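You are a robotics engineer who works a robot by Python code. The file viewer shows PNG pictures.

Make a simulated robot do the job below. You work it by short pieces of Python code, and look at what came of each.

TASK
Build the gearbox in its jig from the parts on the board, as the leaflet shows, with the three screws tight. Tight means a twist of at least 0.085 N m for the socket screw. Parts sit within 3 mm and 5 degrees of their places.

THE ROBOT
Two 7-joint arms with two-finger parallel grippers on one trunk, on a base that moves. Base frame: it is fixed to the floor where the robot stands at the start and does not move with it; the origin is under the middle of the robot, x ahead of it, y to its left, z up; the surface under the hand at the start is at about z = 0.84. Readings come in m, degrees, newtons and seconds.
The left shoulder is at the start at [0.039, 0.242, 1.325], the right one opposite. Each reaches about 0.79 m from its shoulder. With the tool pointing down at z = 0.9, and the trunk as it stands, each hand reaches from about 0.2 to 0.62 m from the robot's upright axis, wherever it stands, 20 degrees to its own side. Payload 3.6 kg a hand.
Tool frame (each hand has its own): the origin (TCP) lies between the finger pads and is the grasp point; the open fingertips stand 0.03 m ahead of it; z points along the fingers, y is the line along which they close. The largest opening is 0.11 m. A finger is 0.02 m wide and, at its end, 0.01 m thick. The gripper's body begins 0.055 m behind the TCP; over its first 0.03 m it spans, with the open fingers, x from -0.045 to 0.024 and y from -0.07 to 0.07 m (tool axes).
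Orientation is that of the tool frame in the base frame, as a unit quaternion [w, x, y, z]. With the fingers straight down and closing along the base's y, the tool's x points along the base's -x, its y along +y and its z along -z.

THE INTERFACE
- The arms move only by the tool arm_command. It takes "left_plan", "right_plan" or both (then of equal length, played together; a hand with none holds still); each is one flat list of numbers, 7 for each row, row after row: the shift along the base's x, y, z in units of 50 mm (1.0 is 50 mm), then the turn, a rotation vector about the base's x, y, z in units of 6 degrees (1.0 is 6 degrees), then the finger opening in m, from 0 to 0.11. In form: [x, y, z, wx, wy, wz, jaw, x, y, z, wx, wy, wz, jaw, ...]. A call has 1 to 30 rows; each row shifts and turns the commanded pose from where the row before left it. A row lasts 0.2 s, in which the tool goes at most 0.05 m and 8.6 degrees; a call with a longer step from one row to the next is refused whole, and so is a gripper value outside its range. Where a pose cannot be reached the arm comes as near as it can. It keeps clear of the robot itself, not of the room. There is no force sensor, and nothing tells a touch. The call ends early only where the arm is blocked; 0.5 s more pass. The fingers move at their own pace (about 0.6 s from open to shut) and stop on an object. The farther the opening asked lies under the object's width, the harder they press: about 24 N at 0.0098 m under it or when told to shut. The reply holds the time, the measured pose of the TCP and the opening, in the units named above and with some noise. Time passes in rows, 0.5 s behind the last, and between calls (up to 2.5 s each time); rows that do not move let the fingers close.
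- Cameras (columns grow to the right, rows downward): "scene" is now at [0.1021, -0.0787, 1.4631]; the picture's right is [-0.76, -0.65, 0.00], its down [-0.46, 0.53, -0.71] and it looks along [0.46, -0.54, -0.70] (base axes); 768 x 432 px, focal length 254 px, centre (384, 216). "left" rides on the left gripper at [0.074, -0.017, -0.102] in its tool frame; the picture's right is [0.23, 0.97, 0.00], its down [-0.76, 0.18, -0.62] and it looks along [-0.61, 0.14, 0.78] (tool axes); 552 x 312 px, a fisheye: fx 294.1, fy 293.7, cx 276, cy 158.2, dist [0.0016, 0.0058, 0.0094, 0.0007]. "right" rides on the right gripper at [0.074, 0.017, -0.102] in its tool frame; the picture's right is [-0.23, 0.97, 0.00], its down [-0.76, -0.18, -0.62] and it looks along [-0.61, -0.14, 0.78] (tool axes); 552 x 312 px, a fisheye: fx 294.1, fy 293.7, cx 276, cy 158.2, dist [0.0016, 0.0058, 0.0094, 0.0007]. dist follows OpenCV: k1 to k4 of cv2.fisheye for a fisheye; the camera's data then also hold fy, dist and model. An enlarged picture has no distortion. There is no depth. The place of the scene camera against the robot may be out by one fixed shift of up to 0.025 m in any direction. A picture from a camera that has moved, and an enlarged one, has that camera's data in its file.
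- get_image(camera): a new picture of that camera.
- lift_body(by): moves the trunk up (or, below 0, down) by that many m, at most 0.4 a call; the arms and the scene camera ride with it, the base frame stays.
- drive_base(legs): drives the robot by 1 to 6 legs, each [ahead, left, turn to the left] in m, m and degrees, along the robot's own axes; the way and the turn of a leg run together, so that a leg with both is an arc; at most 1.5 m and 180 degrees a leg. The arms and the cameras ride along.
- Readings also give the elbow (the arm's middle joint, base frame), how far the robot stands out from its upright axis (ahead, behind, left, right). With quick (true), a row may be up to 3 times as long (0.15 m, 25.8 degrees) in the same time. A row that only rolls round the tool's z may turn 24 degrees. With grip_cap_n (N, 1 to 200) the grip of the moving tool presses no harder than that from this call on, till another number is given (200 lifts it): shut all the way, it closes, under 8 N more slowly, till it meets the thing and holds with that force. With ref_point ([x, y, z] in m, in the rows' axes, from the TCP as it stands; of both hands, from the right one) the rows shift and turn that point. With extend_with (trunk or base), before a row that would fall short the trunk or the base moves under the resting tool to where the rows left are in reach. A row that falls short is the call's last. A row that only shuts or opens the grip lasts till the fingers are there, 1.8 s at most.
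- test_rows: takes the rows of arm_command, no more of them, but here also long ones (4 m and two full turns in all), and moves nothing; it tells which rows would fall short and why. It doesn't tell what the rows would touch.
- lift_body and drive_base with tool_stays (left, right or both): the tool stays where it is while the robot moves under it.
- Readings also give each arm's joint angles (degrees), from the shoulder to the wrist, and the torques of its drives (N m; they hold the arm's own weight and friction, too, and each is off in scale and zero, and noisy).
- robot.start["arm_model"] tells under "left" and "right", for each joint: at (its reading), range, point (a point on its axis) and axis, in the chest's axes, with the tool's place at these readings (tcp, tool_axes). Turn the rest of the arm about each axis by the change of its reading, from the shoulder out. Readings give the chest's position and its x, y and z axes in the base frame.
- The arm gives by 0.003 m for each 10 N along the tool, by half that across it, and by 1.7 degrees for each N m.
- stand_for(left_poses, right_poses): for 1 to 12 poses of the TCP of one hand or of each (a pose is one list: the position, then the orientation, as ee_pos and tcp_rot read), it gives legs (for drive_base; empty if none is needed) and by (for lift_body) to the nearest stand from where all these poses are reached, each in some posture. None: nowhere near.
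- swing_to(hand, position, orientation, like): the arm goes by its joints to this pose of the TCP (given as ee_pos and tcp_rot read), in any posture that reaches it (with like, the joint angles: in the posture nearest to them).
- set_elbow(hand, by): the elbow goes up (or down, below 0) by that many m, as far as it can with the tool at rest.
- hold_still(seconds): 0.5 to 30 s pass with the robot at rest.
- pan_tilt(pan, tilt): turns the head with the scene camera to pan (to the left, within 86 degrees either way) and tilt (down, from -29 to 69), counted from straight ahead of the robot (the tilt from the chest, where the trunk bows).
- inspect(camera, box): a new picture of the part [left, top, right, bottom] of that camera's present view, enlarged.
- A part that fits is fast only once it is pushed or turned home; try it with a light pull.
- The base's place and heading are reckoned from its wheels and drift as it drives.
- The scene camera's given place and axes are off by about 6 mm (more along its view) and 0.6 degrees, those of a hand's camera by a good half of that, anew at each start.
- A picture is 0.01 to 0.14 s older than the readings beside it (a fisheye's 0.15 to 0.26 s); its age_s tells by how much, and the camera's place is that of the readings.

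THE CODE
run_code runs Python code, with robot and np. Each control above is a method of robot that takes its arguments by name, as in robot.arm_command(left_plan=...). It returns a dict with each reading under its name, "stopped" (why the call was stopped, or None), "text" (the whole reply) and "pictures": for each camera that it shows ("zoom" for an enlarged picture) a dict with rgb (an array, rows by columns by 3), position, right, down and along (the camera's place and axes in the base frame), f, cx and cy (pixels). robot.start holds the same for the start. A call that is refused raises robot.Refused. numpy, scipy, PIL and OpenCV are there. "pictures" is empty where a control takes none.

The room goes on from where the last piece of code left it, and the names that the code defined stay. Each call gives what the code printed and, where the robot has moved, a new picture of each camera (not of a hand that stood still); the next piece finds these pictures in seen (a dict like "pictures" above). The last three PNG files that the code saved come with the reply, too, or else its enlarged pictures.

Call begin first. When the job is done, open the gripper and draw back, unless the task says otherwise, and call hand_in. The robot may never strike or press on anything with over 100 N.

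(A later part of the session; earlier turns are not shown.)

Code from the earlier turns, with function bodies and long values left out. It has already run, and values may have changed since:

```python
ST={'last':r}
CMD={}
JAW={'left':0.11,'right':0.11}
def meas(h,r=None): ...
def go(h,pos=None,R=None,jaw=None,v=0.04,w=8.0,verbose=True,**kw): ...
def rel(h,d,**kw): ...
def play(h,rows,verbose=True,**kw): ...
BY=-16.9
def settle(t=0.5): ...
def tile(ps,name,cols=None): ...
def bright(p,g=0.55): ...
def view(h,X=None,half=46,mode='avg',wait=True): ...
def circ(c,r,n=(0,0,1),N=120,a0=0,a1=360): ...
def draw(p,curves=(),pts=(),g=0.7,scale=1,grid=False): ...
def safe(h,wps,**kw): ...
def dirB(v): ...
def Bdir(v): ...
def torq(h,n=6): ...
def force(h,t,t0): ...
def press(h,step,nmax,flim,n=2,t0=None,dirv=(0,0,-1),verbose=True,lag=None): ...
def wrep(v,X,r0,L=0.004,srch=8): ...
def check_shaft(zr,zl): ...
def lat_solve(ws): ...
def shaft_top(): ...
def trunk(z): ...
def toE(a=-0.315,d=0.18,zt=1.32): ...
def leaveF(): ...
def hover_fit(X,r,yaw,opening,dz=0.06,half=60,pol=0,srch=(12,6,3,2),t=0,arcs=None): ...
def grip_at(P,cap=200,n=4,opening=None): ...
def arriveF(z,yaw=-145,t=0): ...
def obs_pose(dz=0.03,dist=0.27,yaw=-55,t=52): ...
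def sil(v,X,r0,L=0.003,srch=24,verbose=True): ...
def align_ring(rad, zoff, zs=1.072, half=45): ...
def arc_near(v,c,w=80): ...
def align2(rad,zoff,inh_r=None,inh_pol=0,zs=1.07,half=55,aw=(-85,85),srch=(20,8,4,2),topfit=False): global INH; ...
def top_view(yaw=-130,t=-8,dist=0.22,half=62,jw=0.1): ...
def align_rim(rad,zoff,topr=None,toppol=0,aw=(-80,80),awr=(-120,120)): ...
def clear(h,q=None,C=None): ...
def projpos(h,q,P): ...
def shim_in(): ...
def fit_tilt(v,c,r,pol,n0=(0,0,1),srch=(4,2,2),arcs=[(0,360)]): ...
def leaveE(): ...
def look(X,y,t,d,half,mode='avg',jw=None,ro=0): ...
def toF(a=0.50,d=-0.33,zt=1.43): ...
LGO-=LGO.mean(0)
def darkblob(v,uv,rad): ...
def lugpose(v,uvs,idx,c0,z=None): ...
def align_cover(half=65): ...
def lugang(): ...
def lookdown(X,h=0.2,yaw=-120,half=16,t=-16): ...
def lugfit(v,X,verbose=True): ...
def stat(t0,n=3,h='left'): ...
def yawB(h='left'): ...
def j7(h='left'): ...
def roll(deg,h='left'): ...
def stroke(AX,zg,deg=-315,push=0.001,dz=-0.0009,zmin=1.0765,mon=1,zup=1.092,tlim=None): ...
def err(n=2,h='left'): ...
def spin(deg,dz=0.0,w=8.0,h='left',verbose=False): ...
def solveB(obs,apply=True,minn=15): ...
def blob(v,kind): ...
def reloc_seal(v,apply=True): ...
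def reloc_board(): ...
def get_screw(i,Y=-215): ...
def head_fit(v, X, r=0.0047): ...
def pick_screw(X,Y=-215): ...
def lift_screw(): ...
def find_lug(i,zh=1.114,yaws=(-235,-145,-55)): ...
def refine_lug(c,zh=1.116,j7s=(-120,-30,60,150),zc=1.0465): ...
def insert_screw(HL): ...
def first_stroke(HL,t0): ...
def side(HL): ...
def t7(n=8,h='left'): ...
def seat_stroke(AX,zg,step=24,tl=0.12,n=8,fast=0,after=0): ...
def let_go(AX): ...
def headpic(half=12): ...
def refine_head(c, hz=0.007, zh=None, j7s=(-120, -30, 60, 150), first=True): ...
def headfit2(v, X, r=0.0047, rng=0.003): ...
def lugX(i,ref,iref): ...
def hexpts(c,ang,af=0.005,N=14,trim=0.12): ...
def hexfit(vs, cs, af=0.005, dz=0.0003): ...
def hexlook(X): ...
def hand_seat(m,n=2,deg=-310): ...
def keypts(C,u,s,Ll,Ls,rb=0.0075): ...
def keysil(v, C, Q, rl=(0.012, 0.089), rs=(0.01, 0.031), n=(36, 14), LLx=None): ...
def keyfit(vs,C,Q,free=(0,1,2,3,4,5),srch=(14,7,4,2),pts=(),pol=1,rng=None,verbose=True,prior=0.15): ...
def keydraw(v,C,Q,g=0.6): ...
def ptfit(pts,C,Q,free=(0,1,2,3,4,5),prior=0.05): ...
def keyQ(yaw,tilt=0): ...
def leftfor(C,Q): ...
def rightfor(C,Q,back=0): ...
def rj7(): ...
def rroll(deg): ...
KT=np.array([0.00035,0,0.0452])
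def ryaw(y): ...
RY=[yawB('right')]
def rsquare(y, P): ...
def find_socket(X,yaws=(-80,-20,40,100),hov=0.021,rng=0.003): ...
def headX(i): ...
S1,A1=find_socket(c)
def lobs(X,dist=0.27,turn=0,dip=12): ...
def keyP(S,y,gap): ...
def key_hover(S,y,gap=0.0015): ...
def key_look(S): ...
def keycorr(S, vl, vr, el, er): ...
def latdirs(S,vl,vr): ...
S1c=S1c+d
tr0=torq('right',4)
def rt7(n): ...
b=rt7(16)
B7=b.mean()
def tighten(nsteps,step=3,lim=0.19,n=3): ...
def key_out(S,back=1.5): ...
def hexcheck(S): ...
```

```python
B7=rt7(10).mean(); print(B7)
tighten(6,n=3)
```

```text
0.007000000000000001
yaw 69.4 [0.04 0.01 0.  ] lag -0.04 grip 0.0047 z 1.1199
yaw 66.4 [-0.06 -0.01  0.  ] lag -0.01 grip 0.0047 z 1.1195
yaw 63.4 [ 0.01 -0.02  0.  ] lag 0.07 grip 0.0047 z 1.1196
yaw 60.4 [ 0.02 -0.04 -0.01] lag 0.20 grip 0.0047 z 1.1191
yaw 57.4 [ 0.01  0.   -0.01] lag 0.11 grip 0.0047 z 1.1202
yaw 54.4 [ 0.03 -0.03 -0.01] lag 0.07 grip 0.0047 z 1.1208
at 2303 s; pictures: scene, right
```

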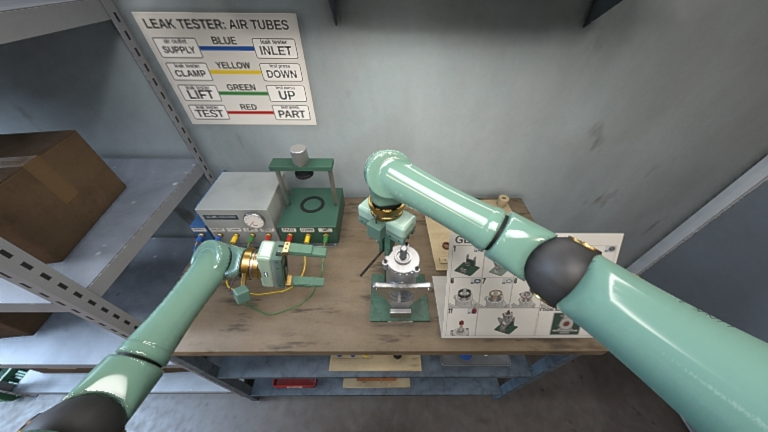

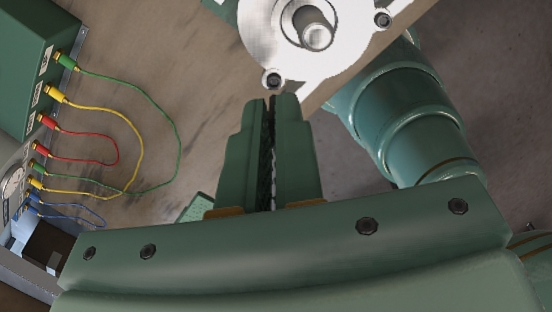

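```python
def to_lug(i,ref,iref):
    X=ref+Bdir(LGO[i]-LGO[iref]); P=CMD['right'][0]
    safe('right',[(np.r_[P[:2],1.16],None),(np.r_[X[:2],1.16],None),(np.r_[X[:2],1.125],None)],v=0.015,verbose=False); return X
X=to_lug(2,S1c,1)
S2,A2=find_socket(X,yaws=(60,0,-60,-115)); print(S2,A2,clear('right'))
```

```text
60 -64.2 [-0.43 -0.39  0.  ] hex 43.1 0.037 err [-1.2 -0.7  0.6]
0 -4.4 [-1.56 -0.35  0.  ] hex 44.5 0.028 err [-0.4 -2.  -0.6]
-60 56.2 [-0.95 -0.36  0.  ] hex 43.1 0.025 err [-0.7 -2.4  1.7]
-115 110.2 [-0.67 -1.29  0.  ] hex 41.0 0.022 err [-0.8  0.3  0.4]
tri [-0.83 -0.5  -0.61] [0.56, 0.49, 0.38, 0.56] hex 43.0 bench 57.7
[ 0.8607 -0.4209  1.0527] 57.72607811658414 {'leaf': 0.035, 'il': 35, 'wall': 0.362, 'iw': 30, 'elbow': array([ 0.35, -0.02,  1.3 ]), 'shelf': 0.257}
at 2316 s; pictures: scene, right, a.png
```

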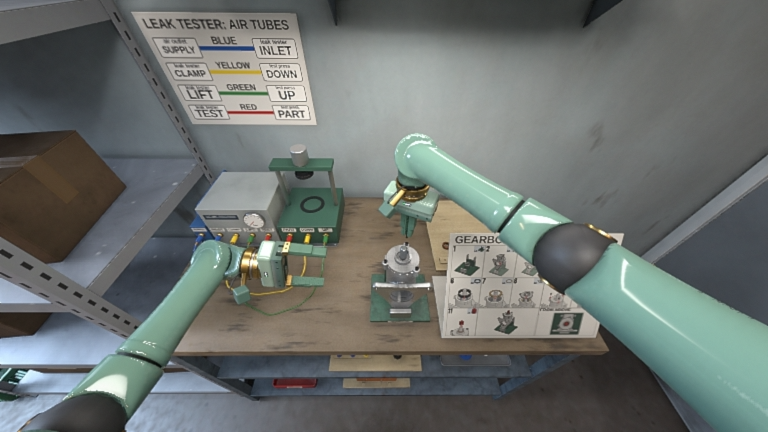

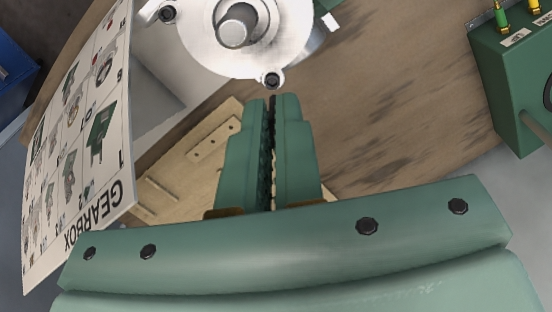

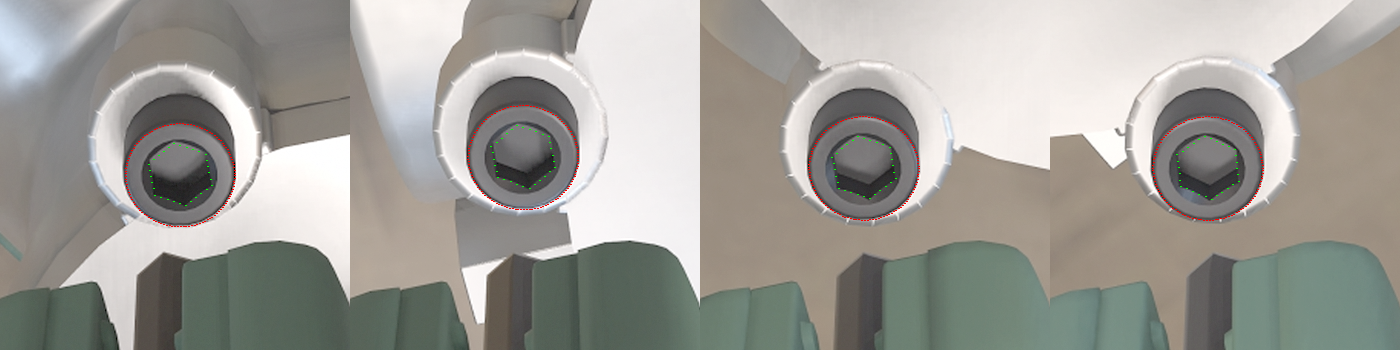

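```python
S2[2]=1.0533; Y2=-62.3
key_hover(S2,Y2,0.0005); vl,vr=key_look(S2)
```

```text
right t=2319.3 pos=[ 0.8596 -0.421   1.0989] err_mm=[-1.1  0.3 -0.1] rot_err=[ 0.23  0.11 -0.25] grip=0.0047 q=[61.2, 3.5, -60.1, 57.0, 88.8, -115.6, 55.0] stop=None
at 2320 s; pictures: scene, right, a.png
```

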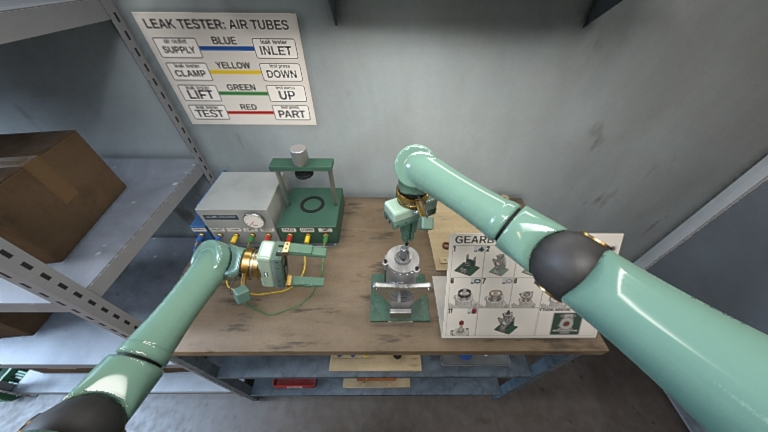

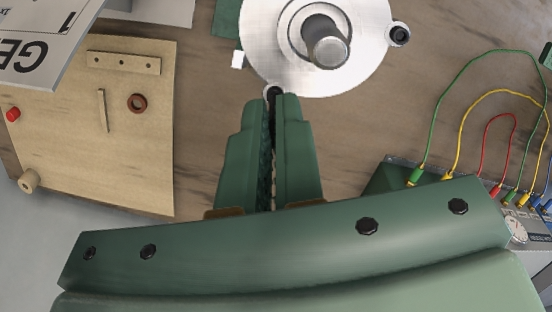

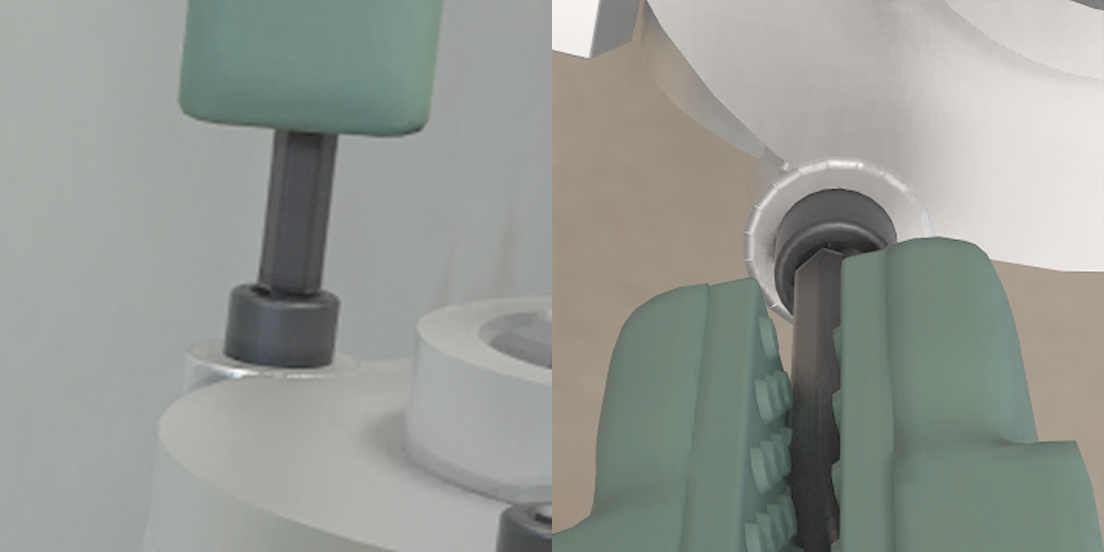

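```python
S2c=S2+keycorr(S2,vl,vr,0.37,-0.85)
go('right',keyP(S2c,Y2,0.005),v=0.004,verbose=False); go('right',keyP(S2c,Y2,0.0008),v=0.003); vl,vr=key_look(S2)
```

```text
dirs [[-0.49 -0.87 -0.  ]
 [ 0.97 -0.24  0.  ]] corr [ 0.86 -0.06  0.  ]
right t=2321.7 pos=[ 0.8592 -0.4201  1.0994] err_mm=[-2.4  1.3  0.1] rot_err=[ 0.23  0.11 -0.25] grip=0.0047 q=[61.2, 3.5, -60.1, 57.1, 88.8, -115.7, 55.1] stop=None
at 2323 s; pictures: scene, a.png
```

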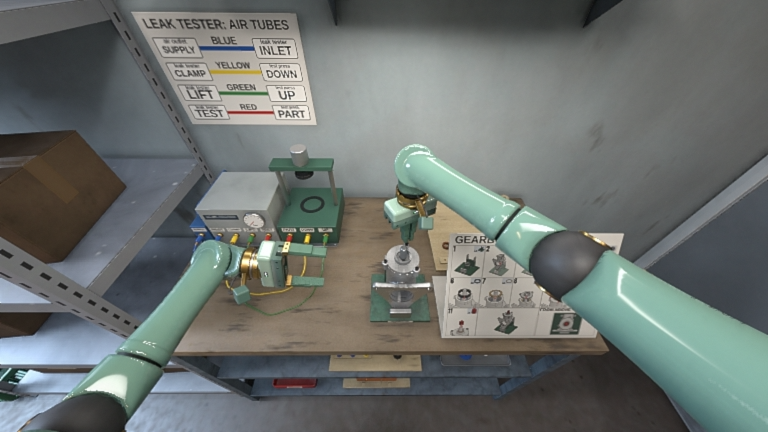

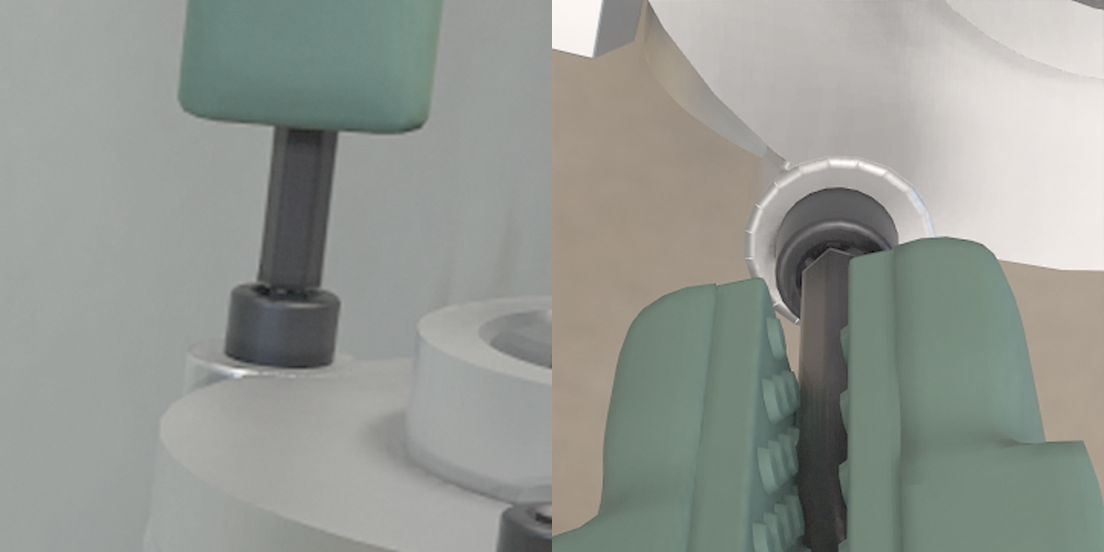

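```python
S2c=S2c+keycorr(S2,vl,vr,0.3,-0.4)
go('right',keyP(S2c,Y2,0.005),v=0.004,verbose=False); go('right',keyP(S2c,Y2,0.0008),v=0.003)
vl,vr=key_look(S2); import shutil; shutil.copy('a.png','b.png')
tr0=torq('right',4); press('right',0.001,7,5,t0=tr0); vl,vr=key_look(S2)
```

```text
dirs [[-0.49 -0.87 -0.  ]
 [ 0.97 -0.23  0.  ]] corr [0.43 0.1  0.  ]
right t=2324.4 pos=[ 0.8595 -0.4193  1.0977] err_mm=[-2.5  2.3 -1.6] rot_err=[ 0.16  0.02 -0.25] grip=0.0047 q=[61.2, 3.4, -60.1, 57.0, 88.8, -115.7, 55.1] stop=None
1.0983 err [-1.  -0.8  0.2] F [-0.   0.8 -0.9]
1.0973 err [-0.8 -2.3  0.5] F [-3.  -2.9  3.2]
1.0963 err [-0.9 -2.   1.1] F [ 0.7  2.5 -1.8]
1.0953 err [-2.1  0.4  1.1] F [-1.6  0.  -0.6]
1.0943 err [-2.2  0.1  1.7] F [-2.8 -2.1  2.7]
1.0933 err [-0.9 -0.5  2. ] F [-3.6 -2.4  3.4]
1.0923 err [-1.  -0.6  3. ] F [-2.4 -1.9  5.9]
at 2339 s; pictures: scene, right, b.png, a.png
```

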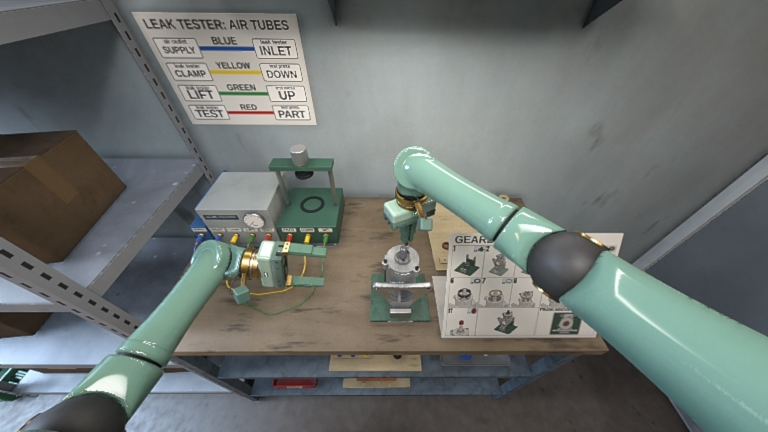

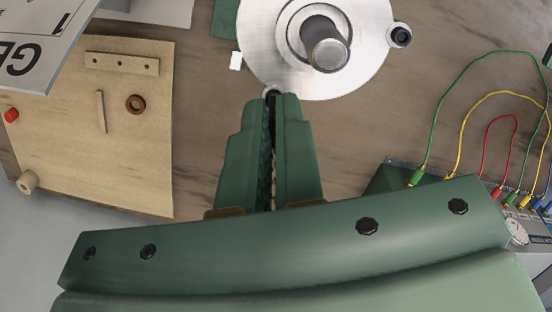

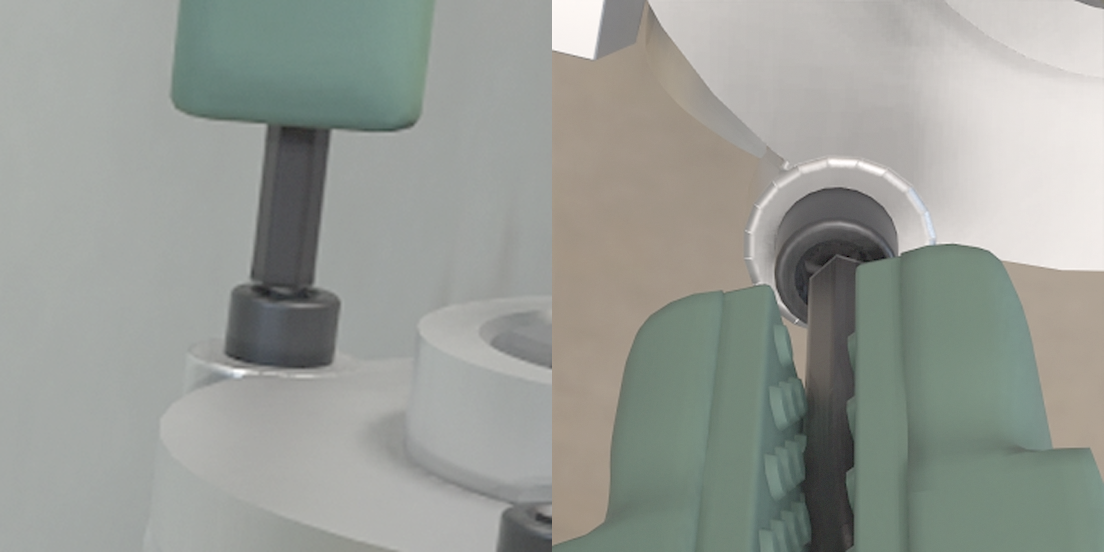

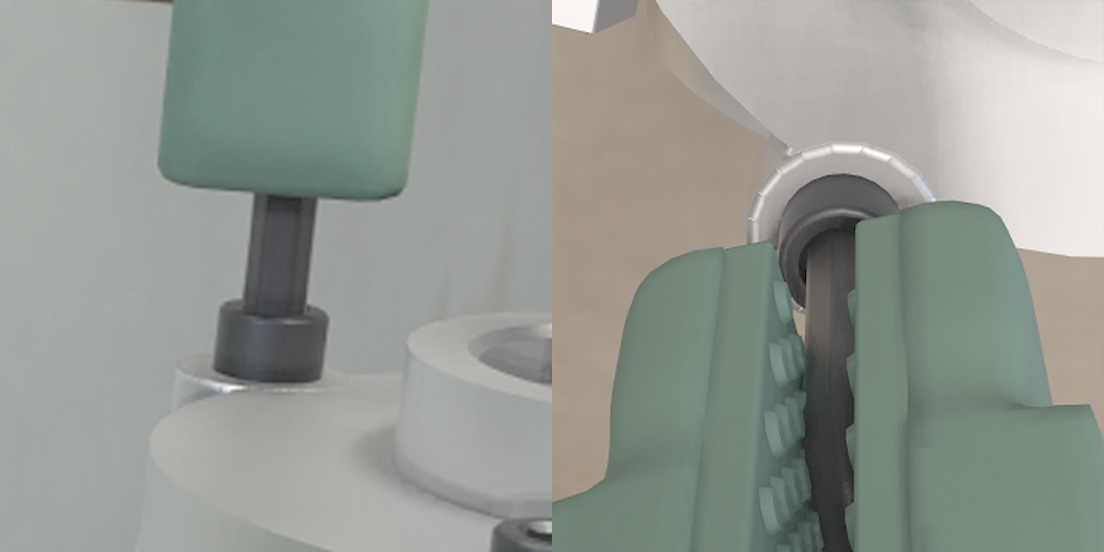

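```python
rel('right',[0,0,0.0012],verbose=False); B7=rt7(16).mean(); print(B7)
tighten(2,3,n=4); tighten(4,6,lim=0.2,n=6); a=rt7(24)-B7; print(np.round(a.reshape(4,6).mean(1),3))
vl,vr=key_look(S2)
```

```text
-0.0043749999999999995
yaw -65.3 [ 0.01 -0.01  0.01  0.01] lag -0.03 grip 0.0047 z 1.0952
yaw -68.3 [0.04 0.06 0.03 0.02] lag 0.29 grip 0.0047 z 1.0952
yaw -74.3 [ 0.1   0.01  0.07  0.04 -0.02  0.02] lag 0.29 grip 0.0047 z 1.0952
yaw -80.3 [0.11 0.06 0.03 0.02 0.02 0.03] lag 0.05 grip 0.0047 z 1.0952
yaw -86.3 [0.12 0.09 0.1  0.04 0.04 0.04] lag 0.03 grip 0.0047 z 1.0952
yaw -92.3 [0.12 0.16 0.07 0.09 0.   0.05] lag 0.00 grip 0.0047 z 1.0952
[0.041 0.044 0.026 0.049]
at 2377 s; pictures: scene, right, a.png
```

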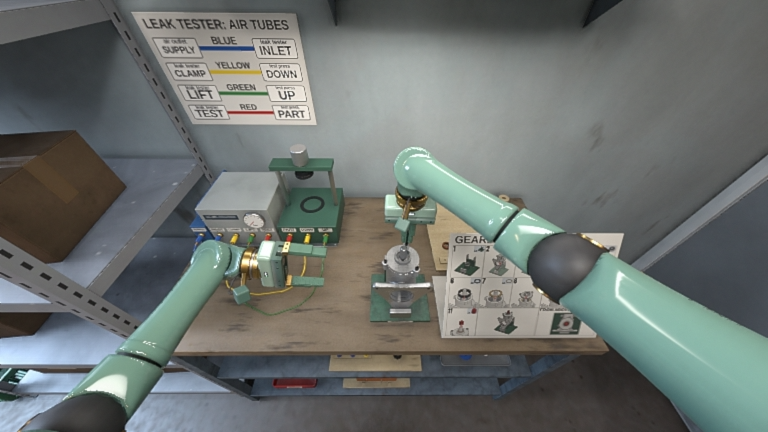

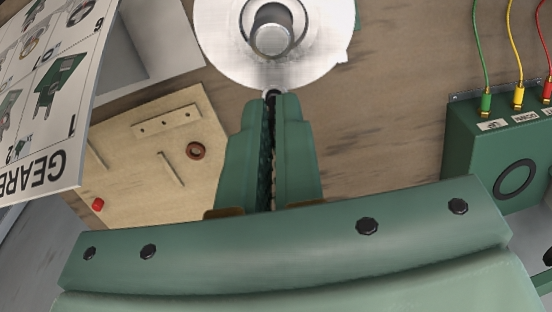

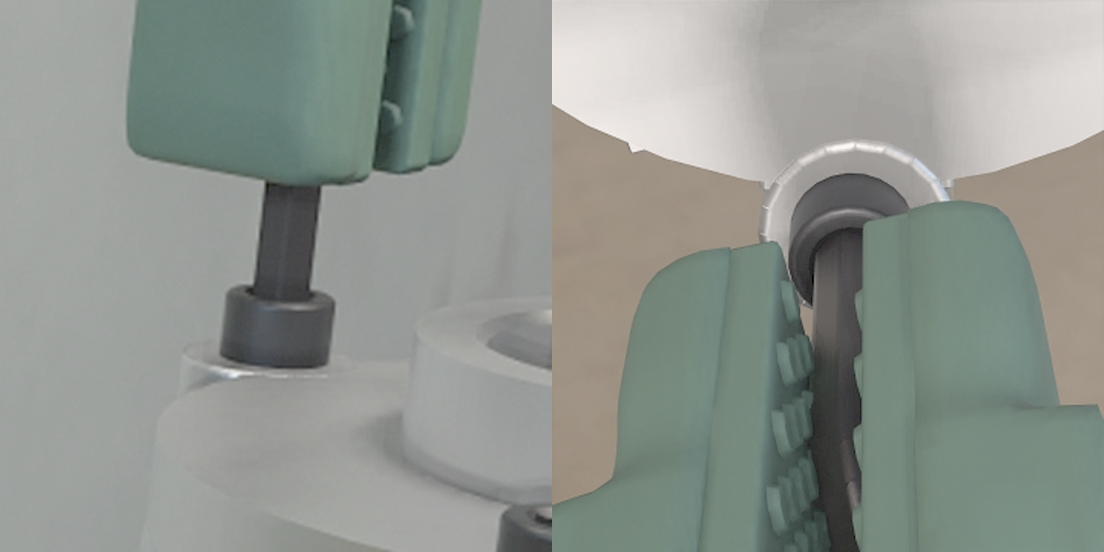

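```python
def tight2(nsteps,step=8,lim=0.3,slim=0.11,n=14):
    for k in range(nsteps):
        r=play('right',[[0,0,0,0,0,-step/6,JAW['right']]],verbose=False); RY[0]-=step; a=np.r_[r['right_joint torques'][6],rt7(n-1)]-B7
        rv=(meas('right')[1]*CMD['right'][1].inv()).as_rotvec(degrees=True); st_=a[6:].mean()
        print('yaw %.1f'%RY[0],np.round(a[:5],2),'static %.3f'%st_,'lag %.2f'%rv[2],'grip',ST['last']['right_grip_width'],'z',meas('right')[0][2])
        if a[0]>lim or st_>slim or ST['fail'] or ST['last']['right_grip_width']>0.0056: return True
    return False
tight2(5); vl,vr=key_look(S2)
```

```text
yaw -100.3 [0.17 0.08 0.12 0.06 0.09] static 0.052 lag 0.25 grip 0.0047 z 1.0952
yaw -108.3 [0.21 0.07 0.08 0.06 0.09] static 0.061 lag 0.12 grip 0.0047 z 1.0949
yaw -116.3 [0.2  0.15 0.09 0.03 0.06] static 0.078 lag 0.28 grip 0.0047 z 1.0949
yaw -124.3 [0.25 0.2  0.16 0.14 0.11] static 0.112 lag 0.32 grip 0.0047 z 1.0948
at 2407 s; pictures: scene, right, a.png
```

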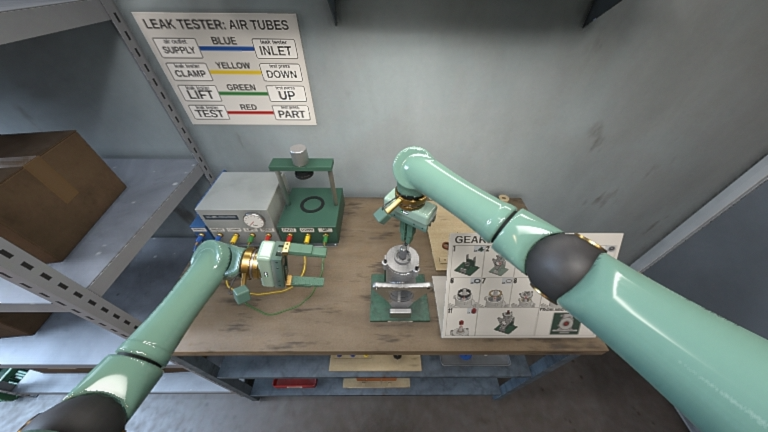

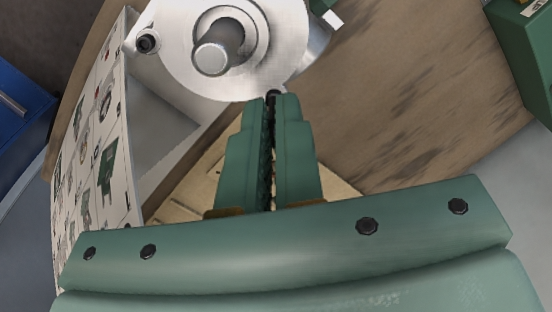

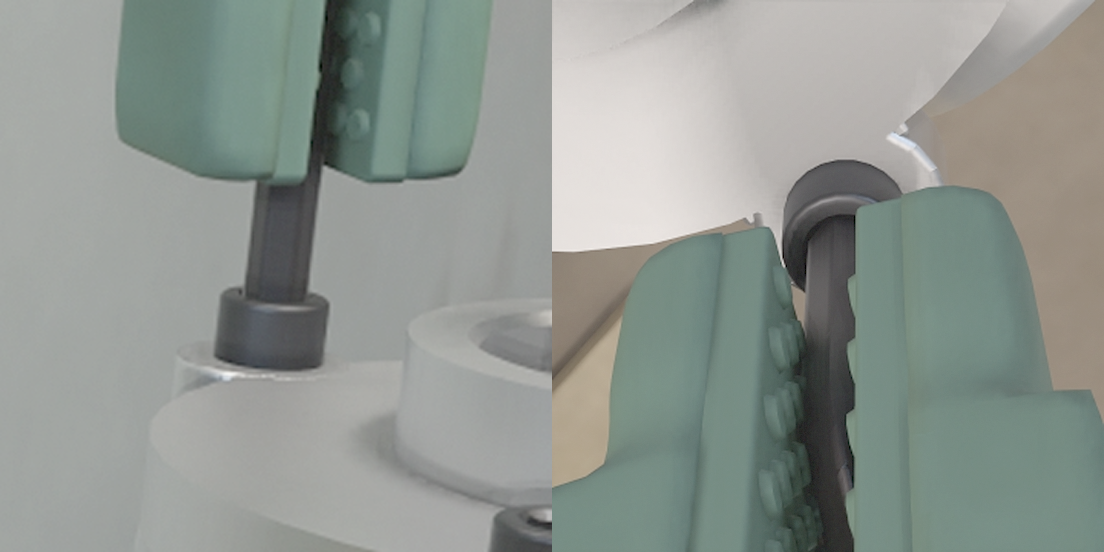

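```python
tight2(1,step=6,n=24)
play('right',[[0,0,0,0,0,2/6,JAW['right']]],verbose=False); RY[0]+=2; print('after backing 2 deg',(rt7(8)-B7).mean())
key_out(S2,back=1.5); hexcheck(S2); print(clear('right'))
```

```text
yaw -130.3 [0.23 0.18 0.12 0.15 0.13] static 0.098 lag 0.27 grip 0.0047 z 1.0948
after backing 2 deg 0.03812499999999999
pull [-0.8 -4.4 -3.1] [ 0.5 -5.7 -3.3] 9.999999999910081e-05
hex bench 58.9 key yaw -126.80000000000001 53.2 [0.23 0.78 0.  ]
{'leaf': 0.042, 'il': 35, 'wall': 0.355, 'iw': 30, 'elbow': array([ 0.34, -0.03,  1.29]), 'shelf': 0.258}
at 2430 s; pictures: scene, right, a.png
```

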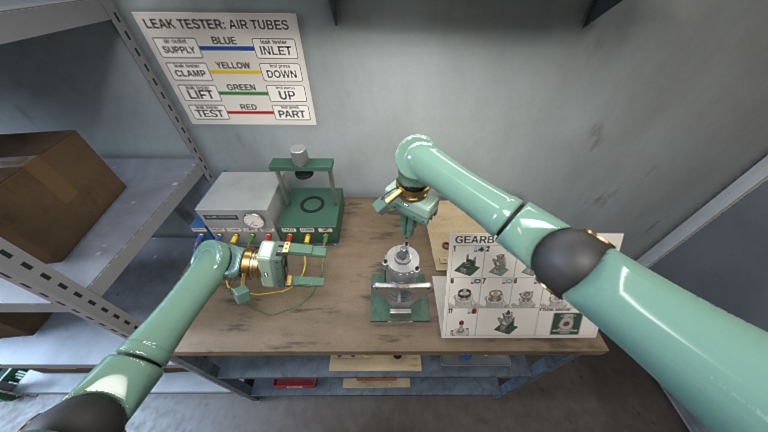

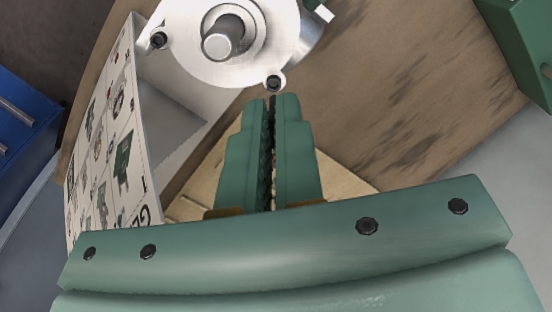

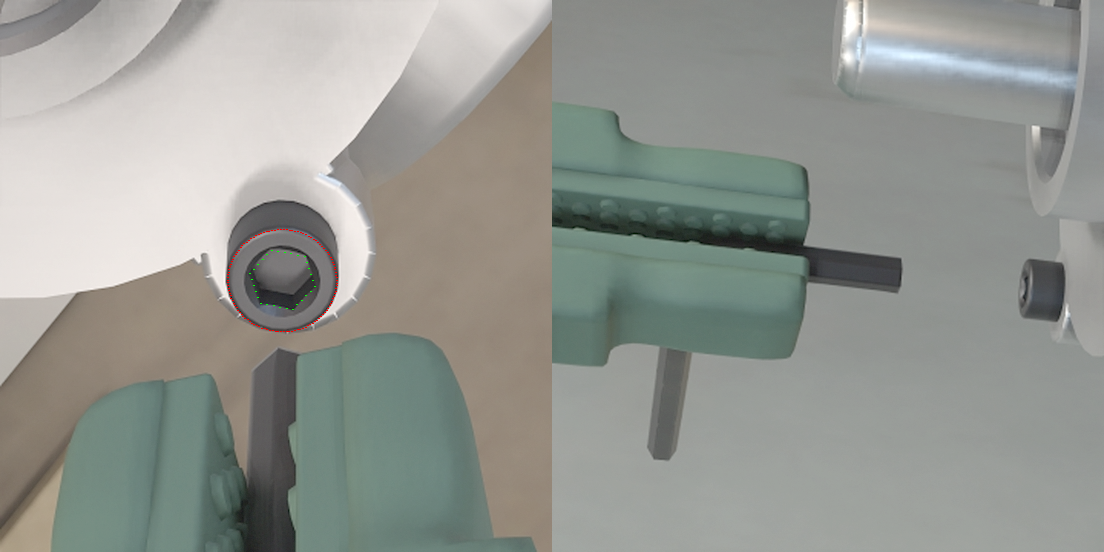

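```python
rel('right',[0,0,0.02],v=0.01,verbose=False); ryaw(-20)
X=to_lug(0,S2c,2)
S0,A0=find_socket(X,yaws=(-40,20,80,140)); print(S0,A0,clear('right'))
```

```text
-40 54.5 [-0.13 -0.25  0.  ] hex 11.4 0.028 err [-2.7 -0.6 -0.5]
20 -3.7 [-0.7  -0.27  0.  ] hex 13.7 0.033 err [-0.5 -1.7  0.3]
80 -63.0 [-0.23 -0.14  0.  ] hex 10.4 0.027 err [-2.  -0.8  1.2]
140 -122.9 [-0.03 -0.84  0.  ] hex 15.0 0.019 err [-1.6 -0.5 -0.3]
tri [-0.22 -0.4  -0.17] [0.23, 0.38, 0.18, 0.51] hex 12.5 bench 27.2
[ 0.8603 -0.3446  1.0531] 27.19612686825867 {'leaf': 0.03, 'il': 34, 'wall': 0.39, 'iw': 33, 'elbow': array([ 0.3 , -0.06,  1.23]), 'shelf': 0.304}
at 2445 s; pictures: scene, right, a.png
```

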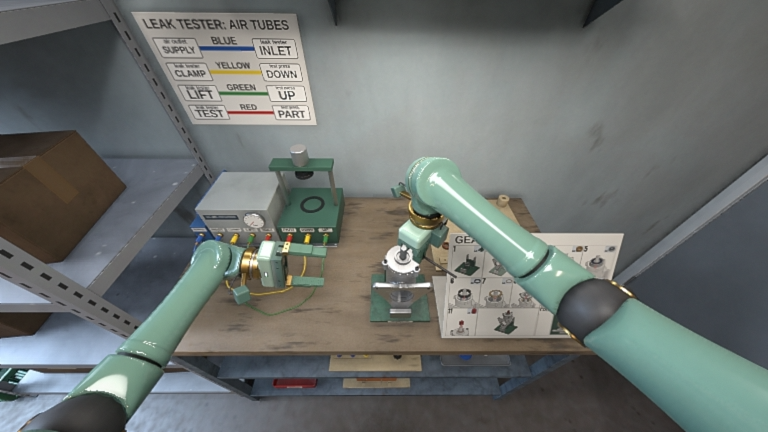

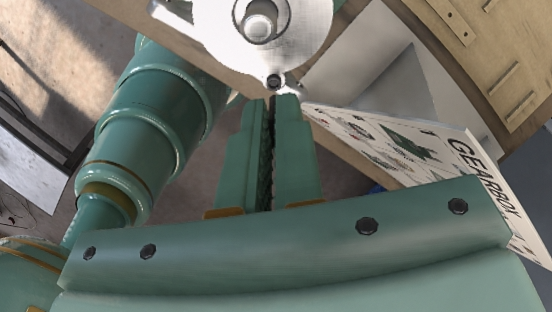

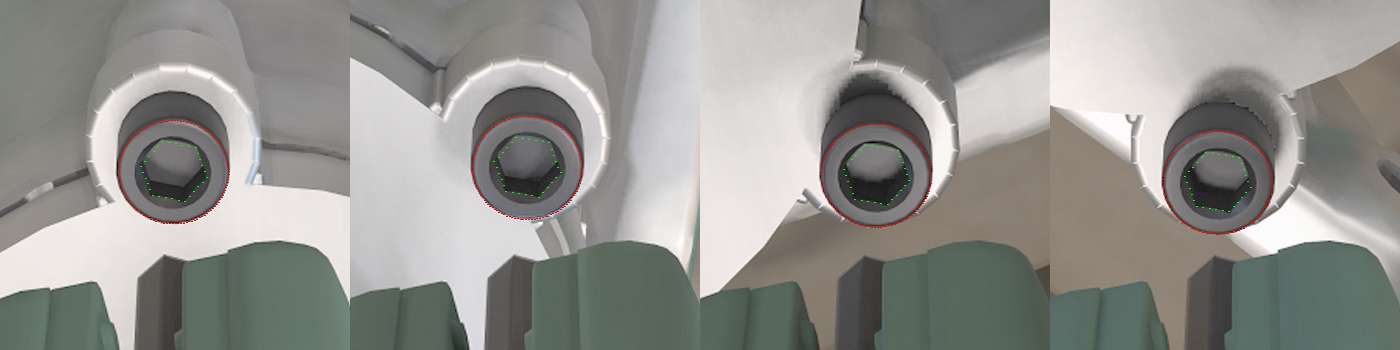

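```python
S0[2]=1.0533; Y0=87.2
key_hover(S0,Y0,0.0008); vl,vr=key_look(S0)
```

```text
right t=2448.9 pos=[ 0.8603 -0.3432  1.0996] err_mm=[-0.1  1.1  0.3] rot_err=[ 0.   -0.    0.09] grip=0.0047 q=[48.4, 12.0, -53.5, 85.3, 94.3, -134.1, -74.7] stop=None
at 2450 s; pictures: scene, right, a.png
```

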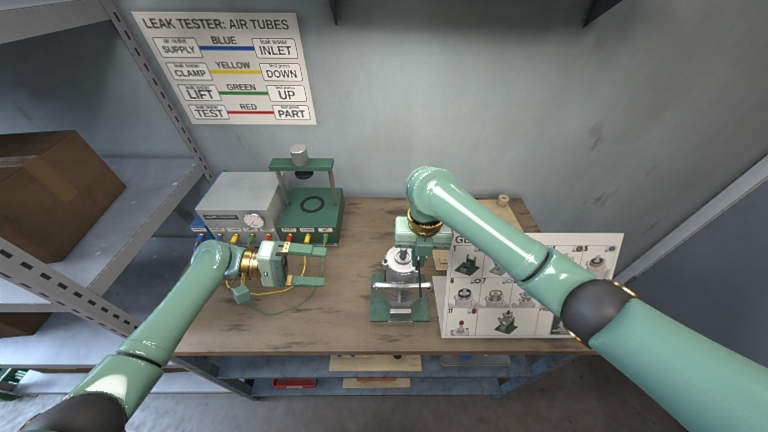

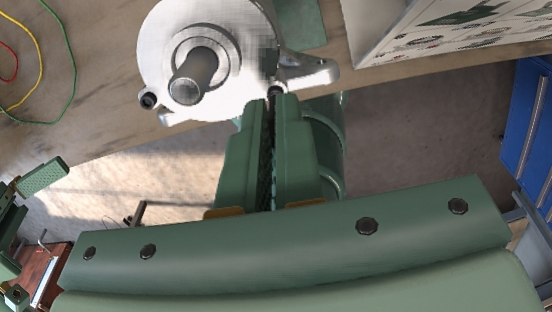

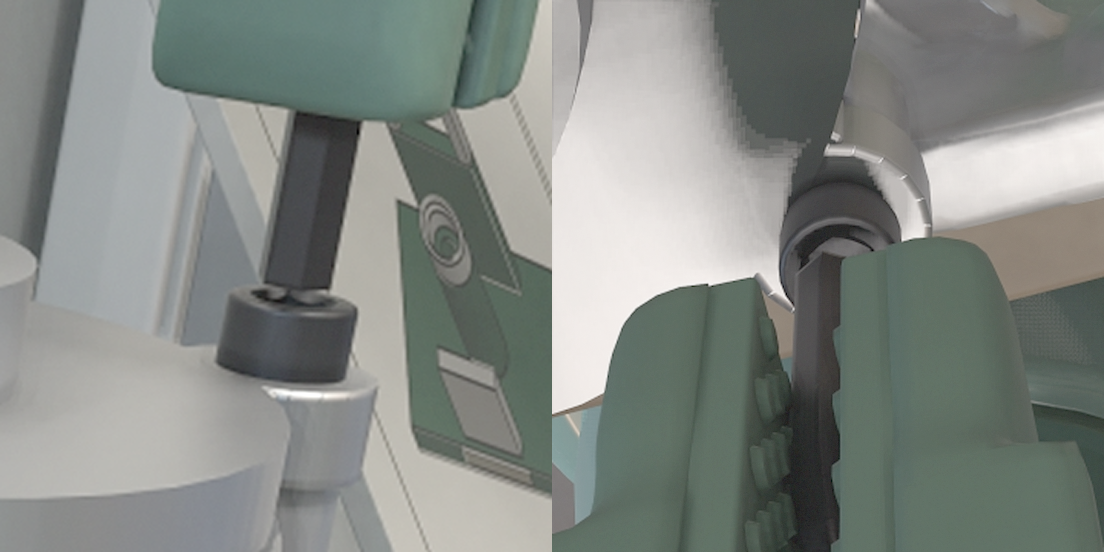

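```python
S0c=S0+keycorr(S0,vl,vr,0.0,-1.3)
go('right',keyP(S0c,Y0,0.005),v=0.004,verbose=False); go('right',keyP(S0c,Y0,0.0008),v=0.003); vl,vr=key_look(S0)
```

```text
dirs [[-0.28 -0.96 -0.  ]
 [-0.96 -0.28  0.  ]] corr [-1.49  0.44  0.  ]
right t=2451.3 pos=[ 0.8583 -0.3421  1.0997] err_mm=[-0.5  2.2  0.4] rot_err=[ 0.   -0.    0.09] grip=0.0047 q=[48.4, 12.3, -53.5, 85.4, 94.4, -134.0, -74.9] stop=None
at 2452 s; pictures: scene, a.png
```

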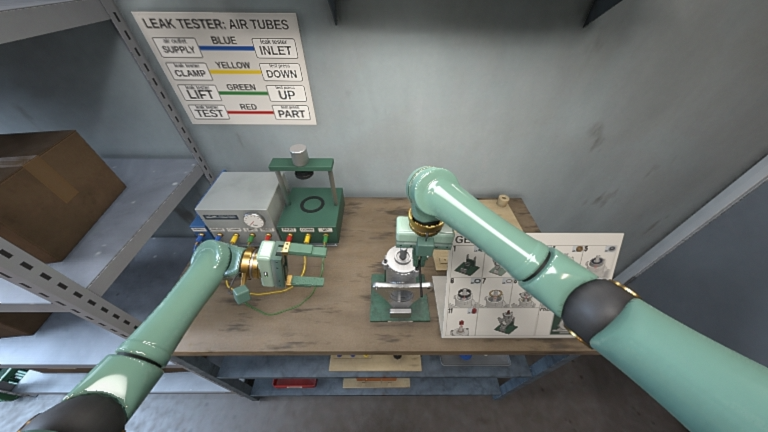

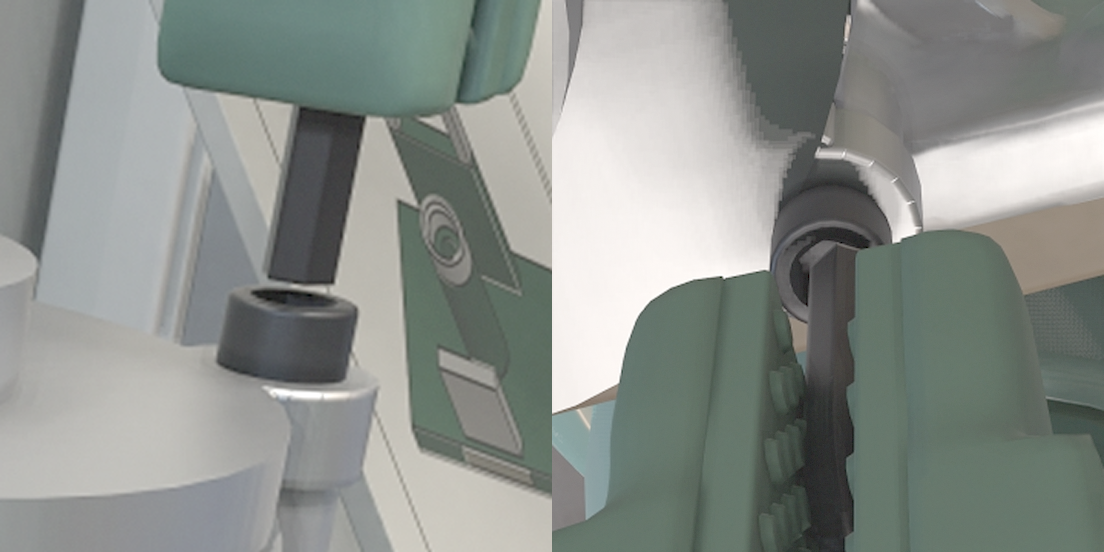

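```python
S0c=S0c+keycorr(S0,vl,vr,0.2,0.55)
go('right',keyP(S0c,Y0,0.005),v=0.004,verbose=False); go('right',keyP(S0c,Y0,0.0008),v=0.003)
vl,vr=key_look(S0); shutil.copy('a.png','b.png')
tr0=torq('right',4); press('right',0.001,7,5,t0=tr0); vl,vr=key_look(S0)
```

```text
dirs [[-0.28 -0.96 -0.  ]
 [-0.95 -0.3   0.  ]] corr [0.56 0.04 0.  ]
right t=2453.7 pos=[ 0.8578 -0.3417  1.0994] err_mm=[-1.6  2.8  0.1] rot_err=[ 0.   -0.    0.09] grip=0.0047 q=[48.4, 12.3, -53.6, 85.4, 94.4, -133.9, -75.0] stop=None
1.0983 err [-1.4 -0.6  0.2] F [ 0.8  2.  -1.3]
1.0973 err [-1.3 -2.   1.1] F [1.8 1.9 0.7]
1.0963 err [-1.1 -1.8  1.9] F [ 1.2  0.9 -0.1]
1.0953 err [-1.5 -1.9  1.5] F [ 0.6 -0.1  1.2]
1.0943 err [-2.6 -1.5 -0.5] F [3.5 1.  0.5]
1.0933 err [-2.6 -1.5  0.5] F [ 2.1  0.9 -0.2]
1.0923 err [-2.2 -1.4  1.5] F [1.5 0.9 2.6]
at 2468 s; pictures: scene, right, b.png, a.png
```

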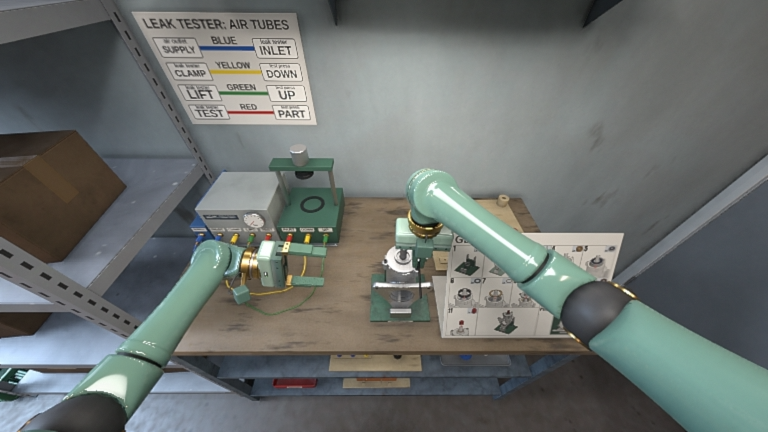

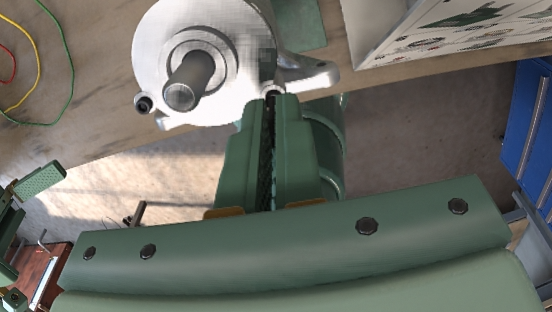

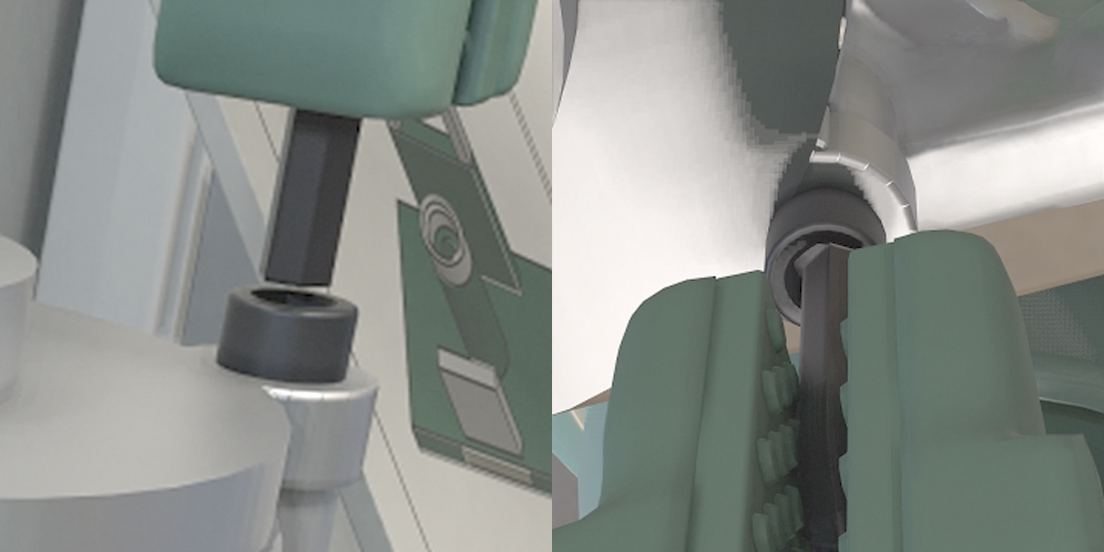

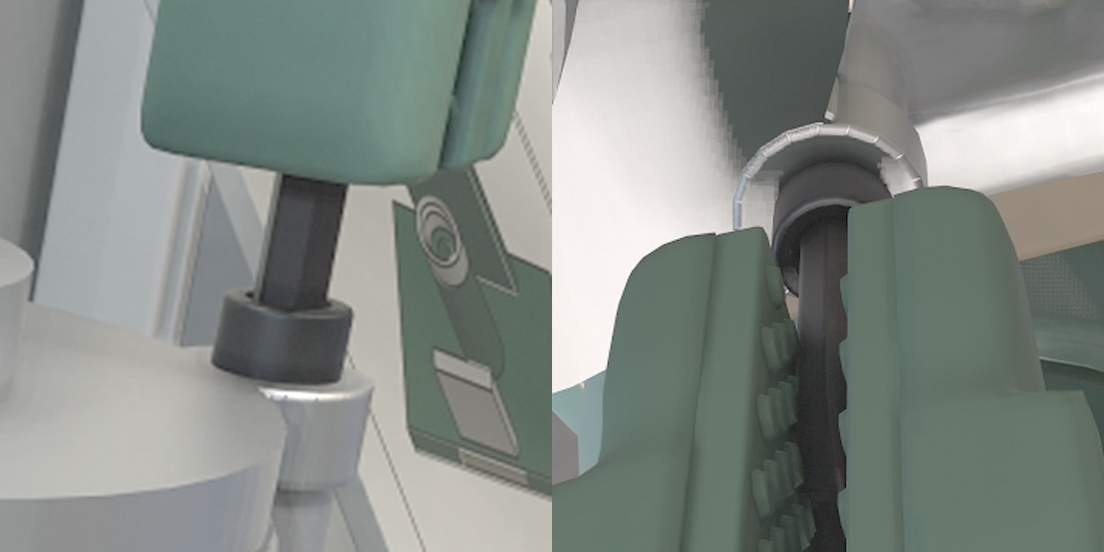

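```python
B7=rt7(16).mean(); print(B7,tr0[6]); B7=0.5*(B7+0.005)
tight2(10,slim=0.105,n=16); vl,vr=key_look(S0)
```

```text
-0.0012499999999999994 0.0225
yaw 79.2 [0.07 0.02 0.03 0.05 0.05] static 0.025 lag 0.17 grip 0.0047 z 1.0937
yaw 71.2 [0.12 0.01 0.02 0.05 0.05] static 0.035 lag 0.06 grip 0.0047 z 1.0937
yaw 63.2 [ 0.05  0.16  0.06  0.06 -0.03] static 0.039 lag 0.01 grip 0.0047 z 1.0937
yaw 55.2 [0.09 0.07 0.01 0.06 0.06] static 0.060 lag 0.35 grip 0.0047 z 1.0937
yaw 47.2 [0.16 0.12 0.11 0.1  0.11] static 0.059 lag 0.27 grip 0.0047 z 1.0936
yaw 39.2 [0.15 0.15 0.07 0.1  0.09] static 0.065 lag 0.20 grip 0.0047 z 1.0937
yaw 31.2 [0.26 0.14 0.09 0.08 0.12] static 0.059 lag 0.05 grip 0.0047 z 1.0936
yaw 23.2 [0.24 0.16 0.17 0.12 0.11] static 0.091 lag 0.10 grip 0.0047 z 1.0936
yaw 15.2 [0.27 0.18 0.22 0.14 0.15] static 0.133 lag 0.18 grip 0.0048 z 1.0936
at 2551 s; pictures: scene, right, a.png
```

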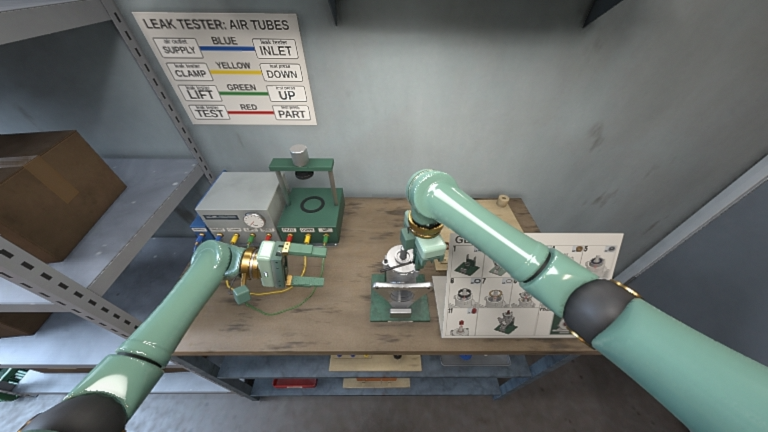

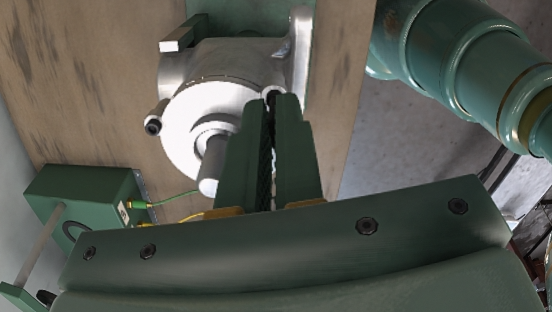

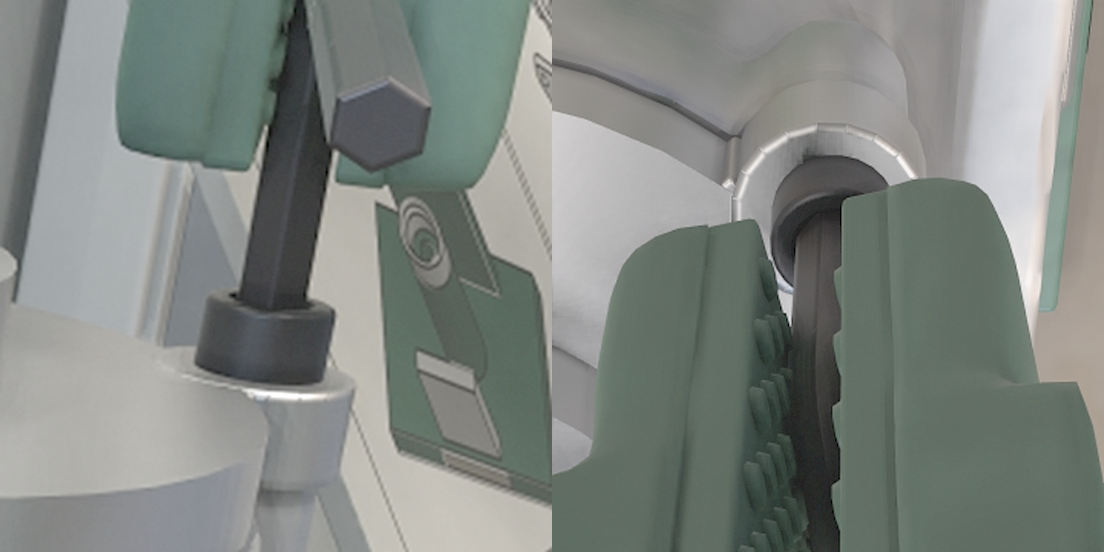

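```python
key_out(S0,back=4.5); H0=hexcheck(S0); shutil.copy('a.png','b.png')
rel('right',[0,0,0.02],v=0.01,verbose=False)
X=to_lug(1,S0c,0)
S1,A1=find_socket(X,yaws=(-40,20,80,130)); print(S1,A1,np.round(dirB(S1-S1c)*1000,1))
```

```text
pull [ 1.5 -0.2 -0.2] [-0.1  1.3  0.8] 9.99999999995449e-05
hex bench 24.2 key yaw 19.700000000000003 19.7 [-0.88 -0.51  0.  ]
-40 51.4 [ 0.58 -0.32  0.  ] hex 8.2 0.023 err [-1.1 -1.3  0.5]
20 -8.5 [0.9  0.16 0.  ] hex 9.2 0.032 err [-1.6 -1.3 -0.8]
80 -68.6 [1.01 1.03 0.  ] hex 4.6 0.03 err [-2.5 -2.2  1.4]
130 -118.5 [0.97 0.08 0.  ] hex 10.7 0.01 err [-1.1 -0.8 -0.4]
tri [ 1.02  0.14 -0.83] [0.25, 0.23, 0.54, 0.41] hex 7.7 bench 22.4
[ 0.9274 -0.3821  1.0525] 22.375291164509598 [ 0.3 -0.2 -0.8]
at 2572 s; pictures: scene, right, b.png, a.png
```

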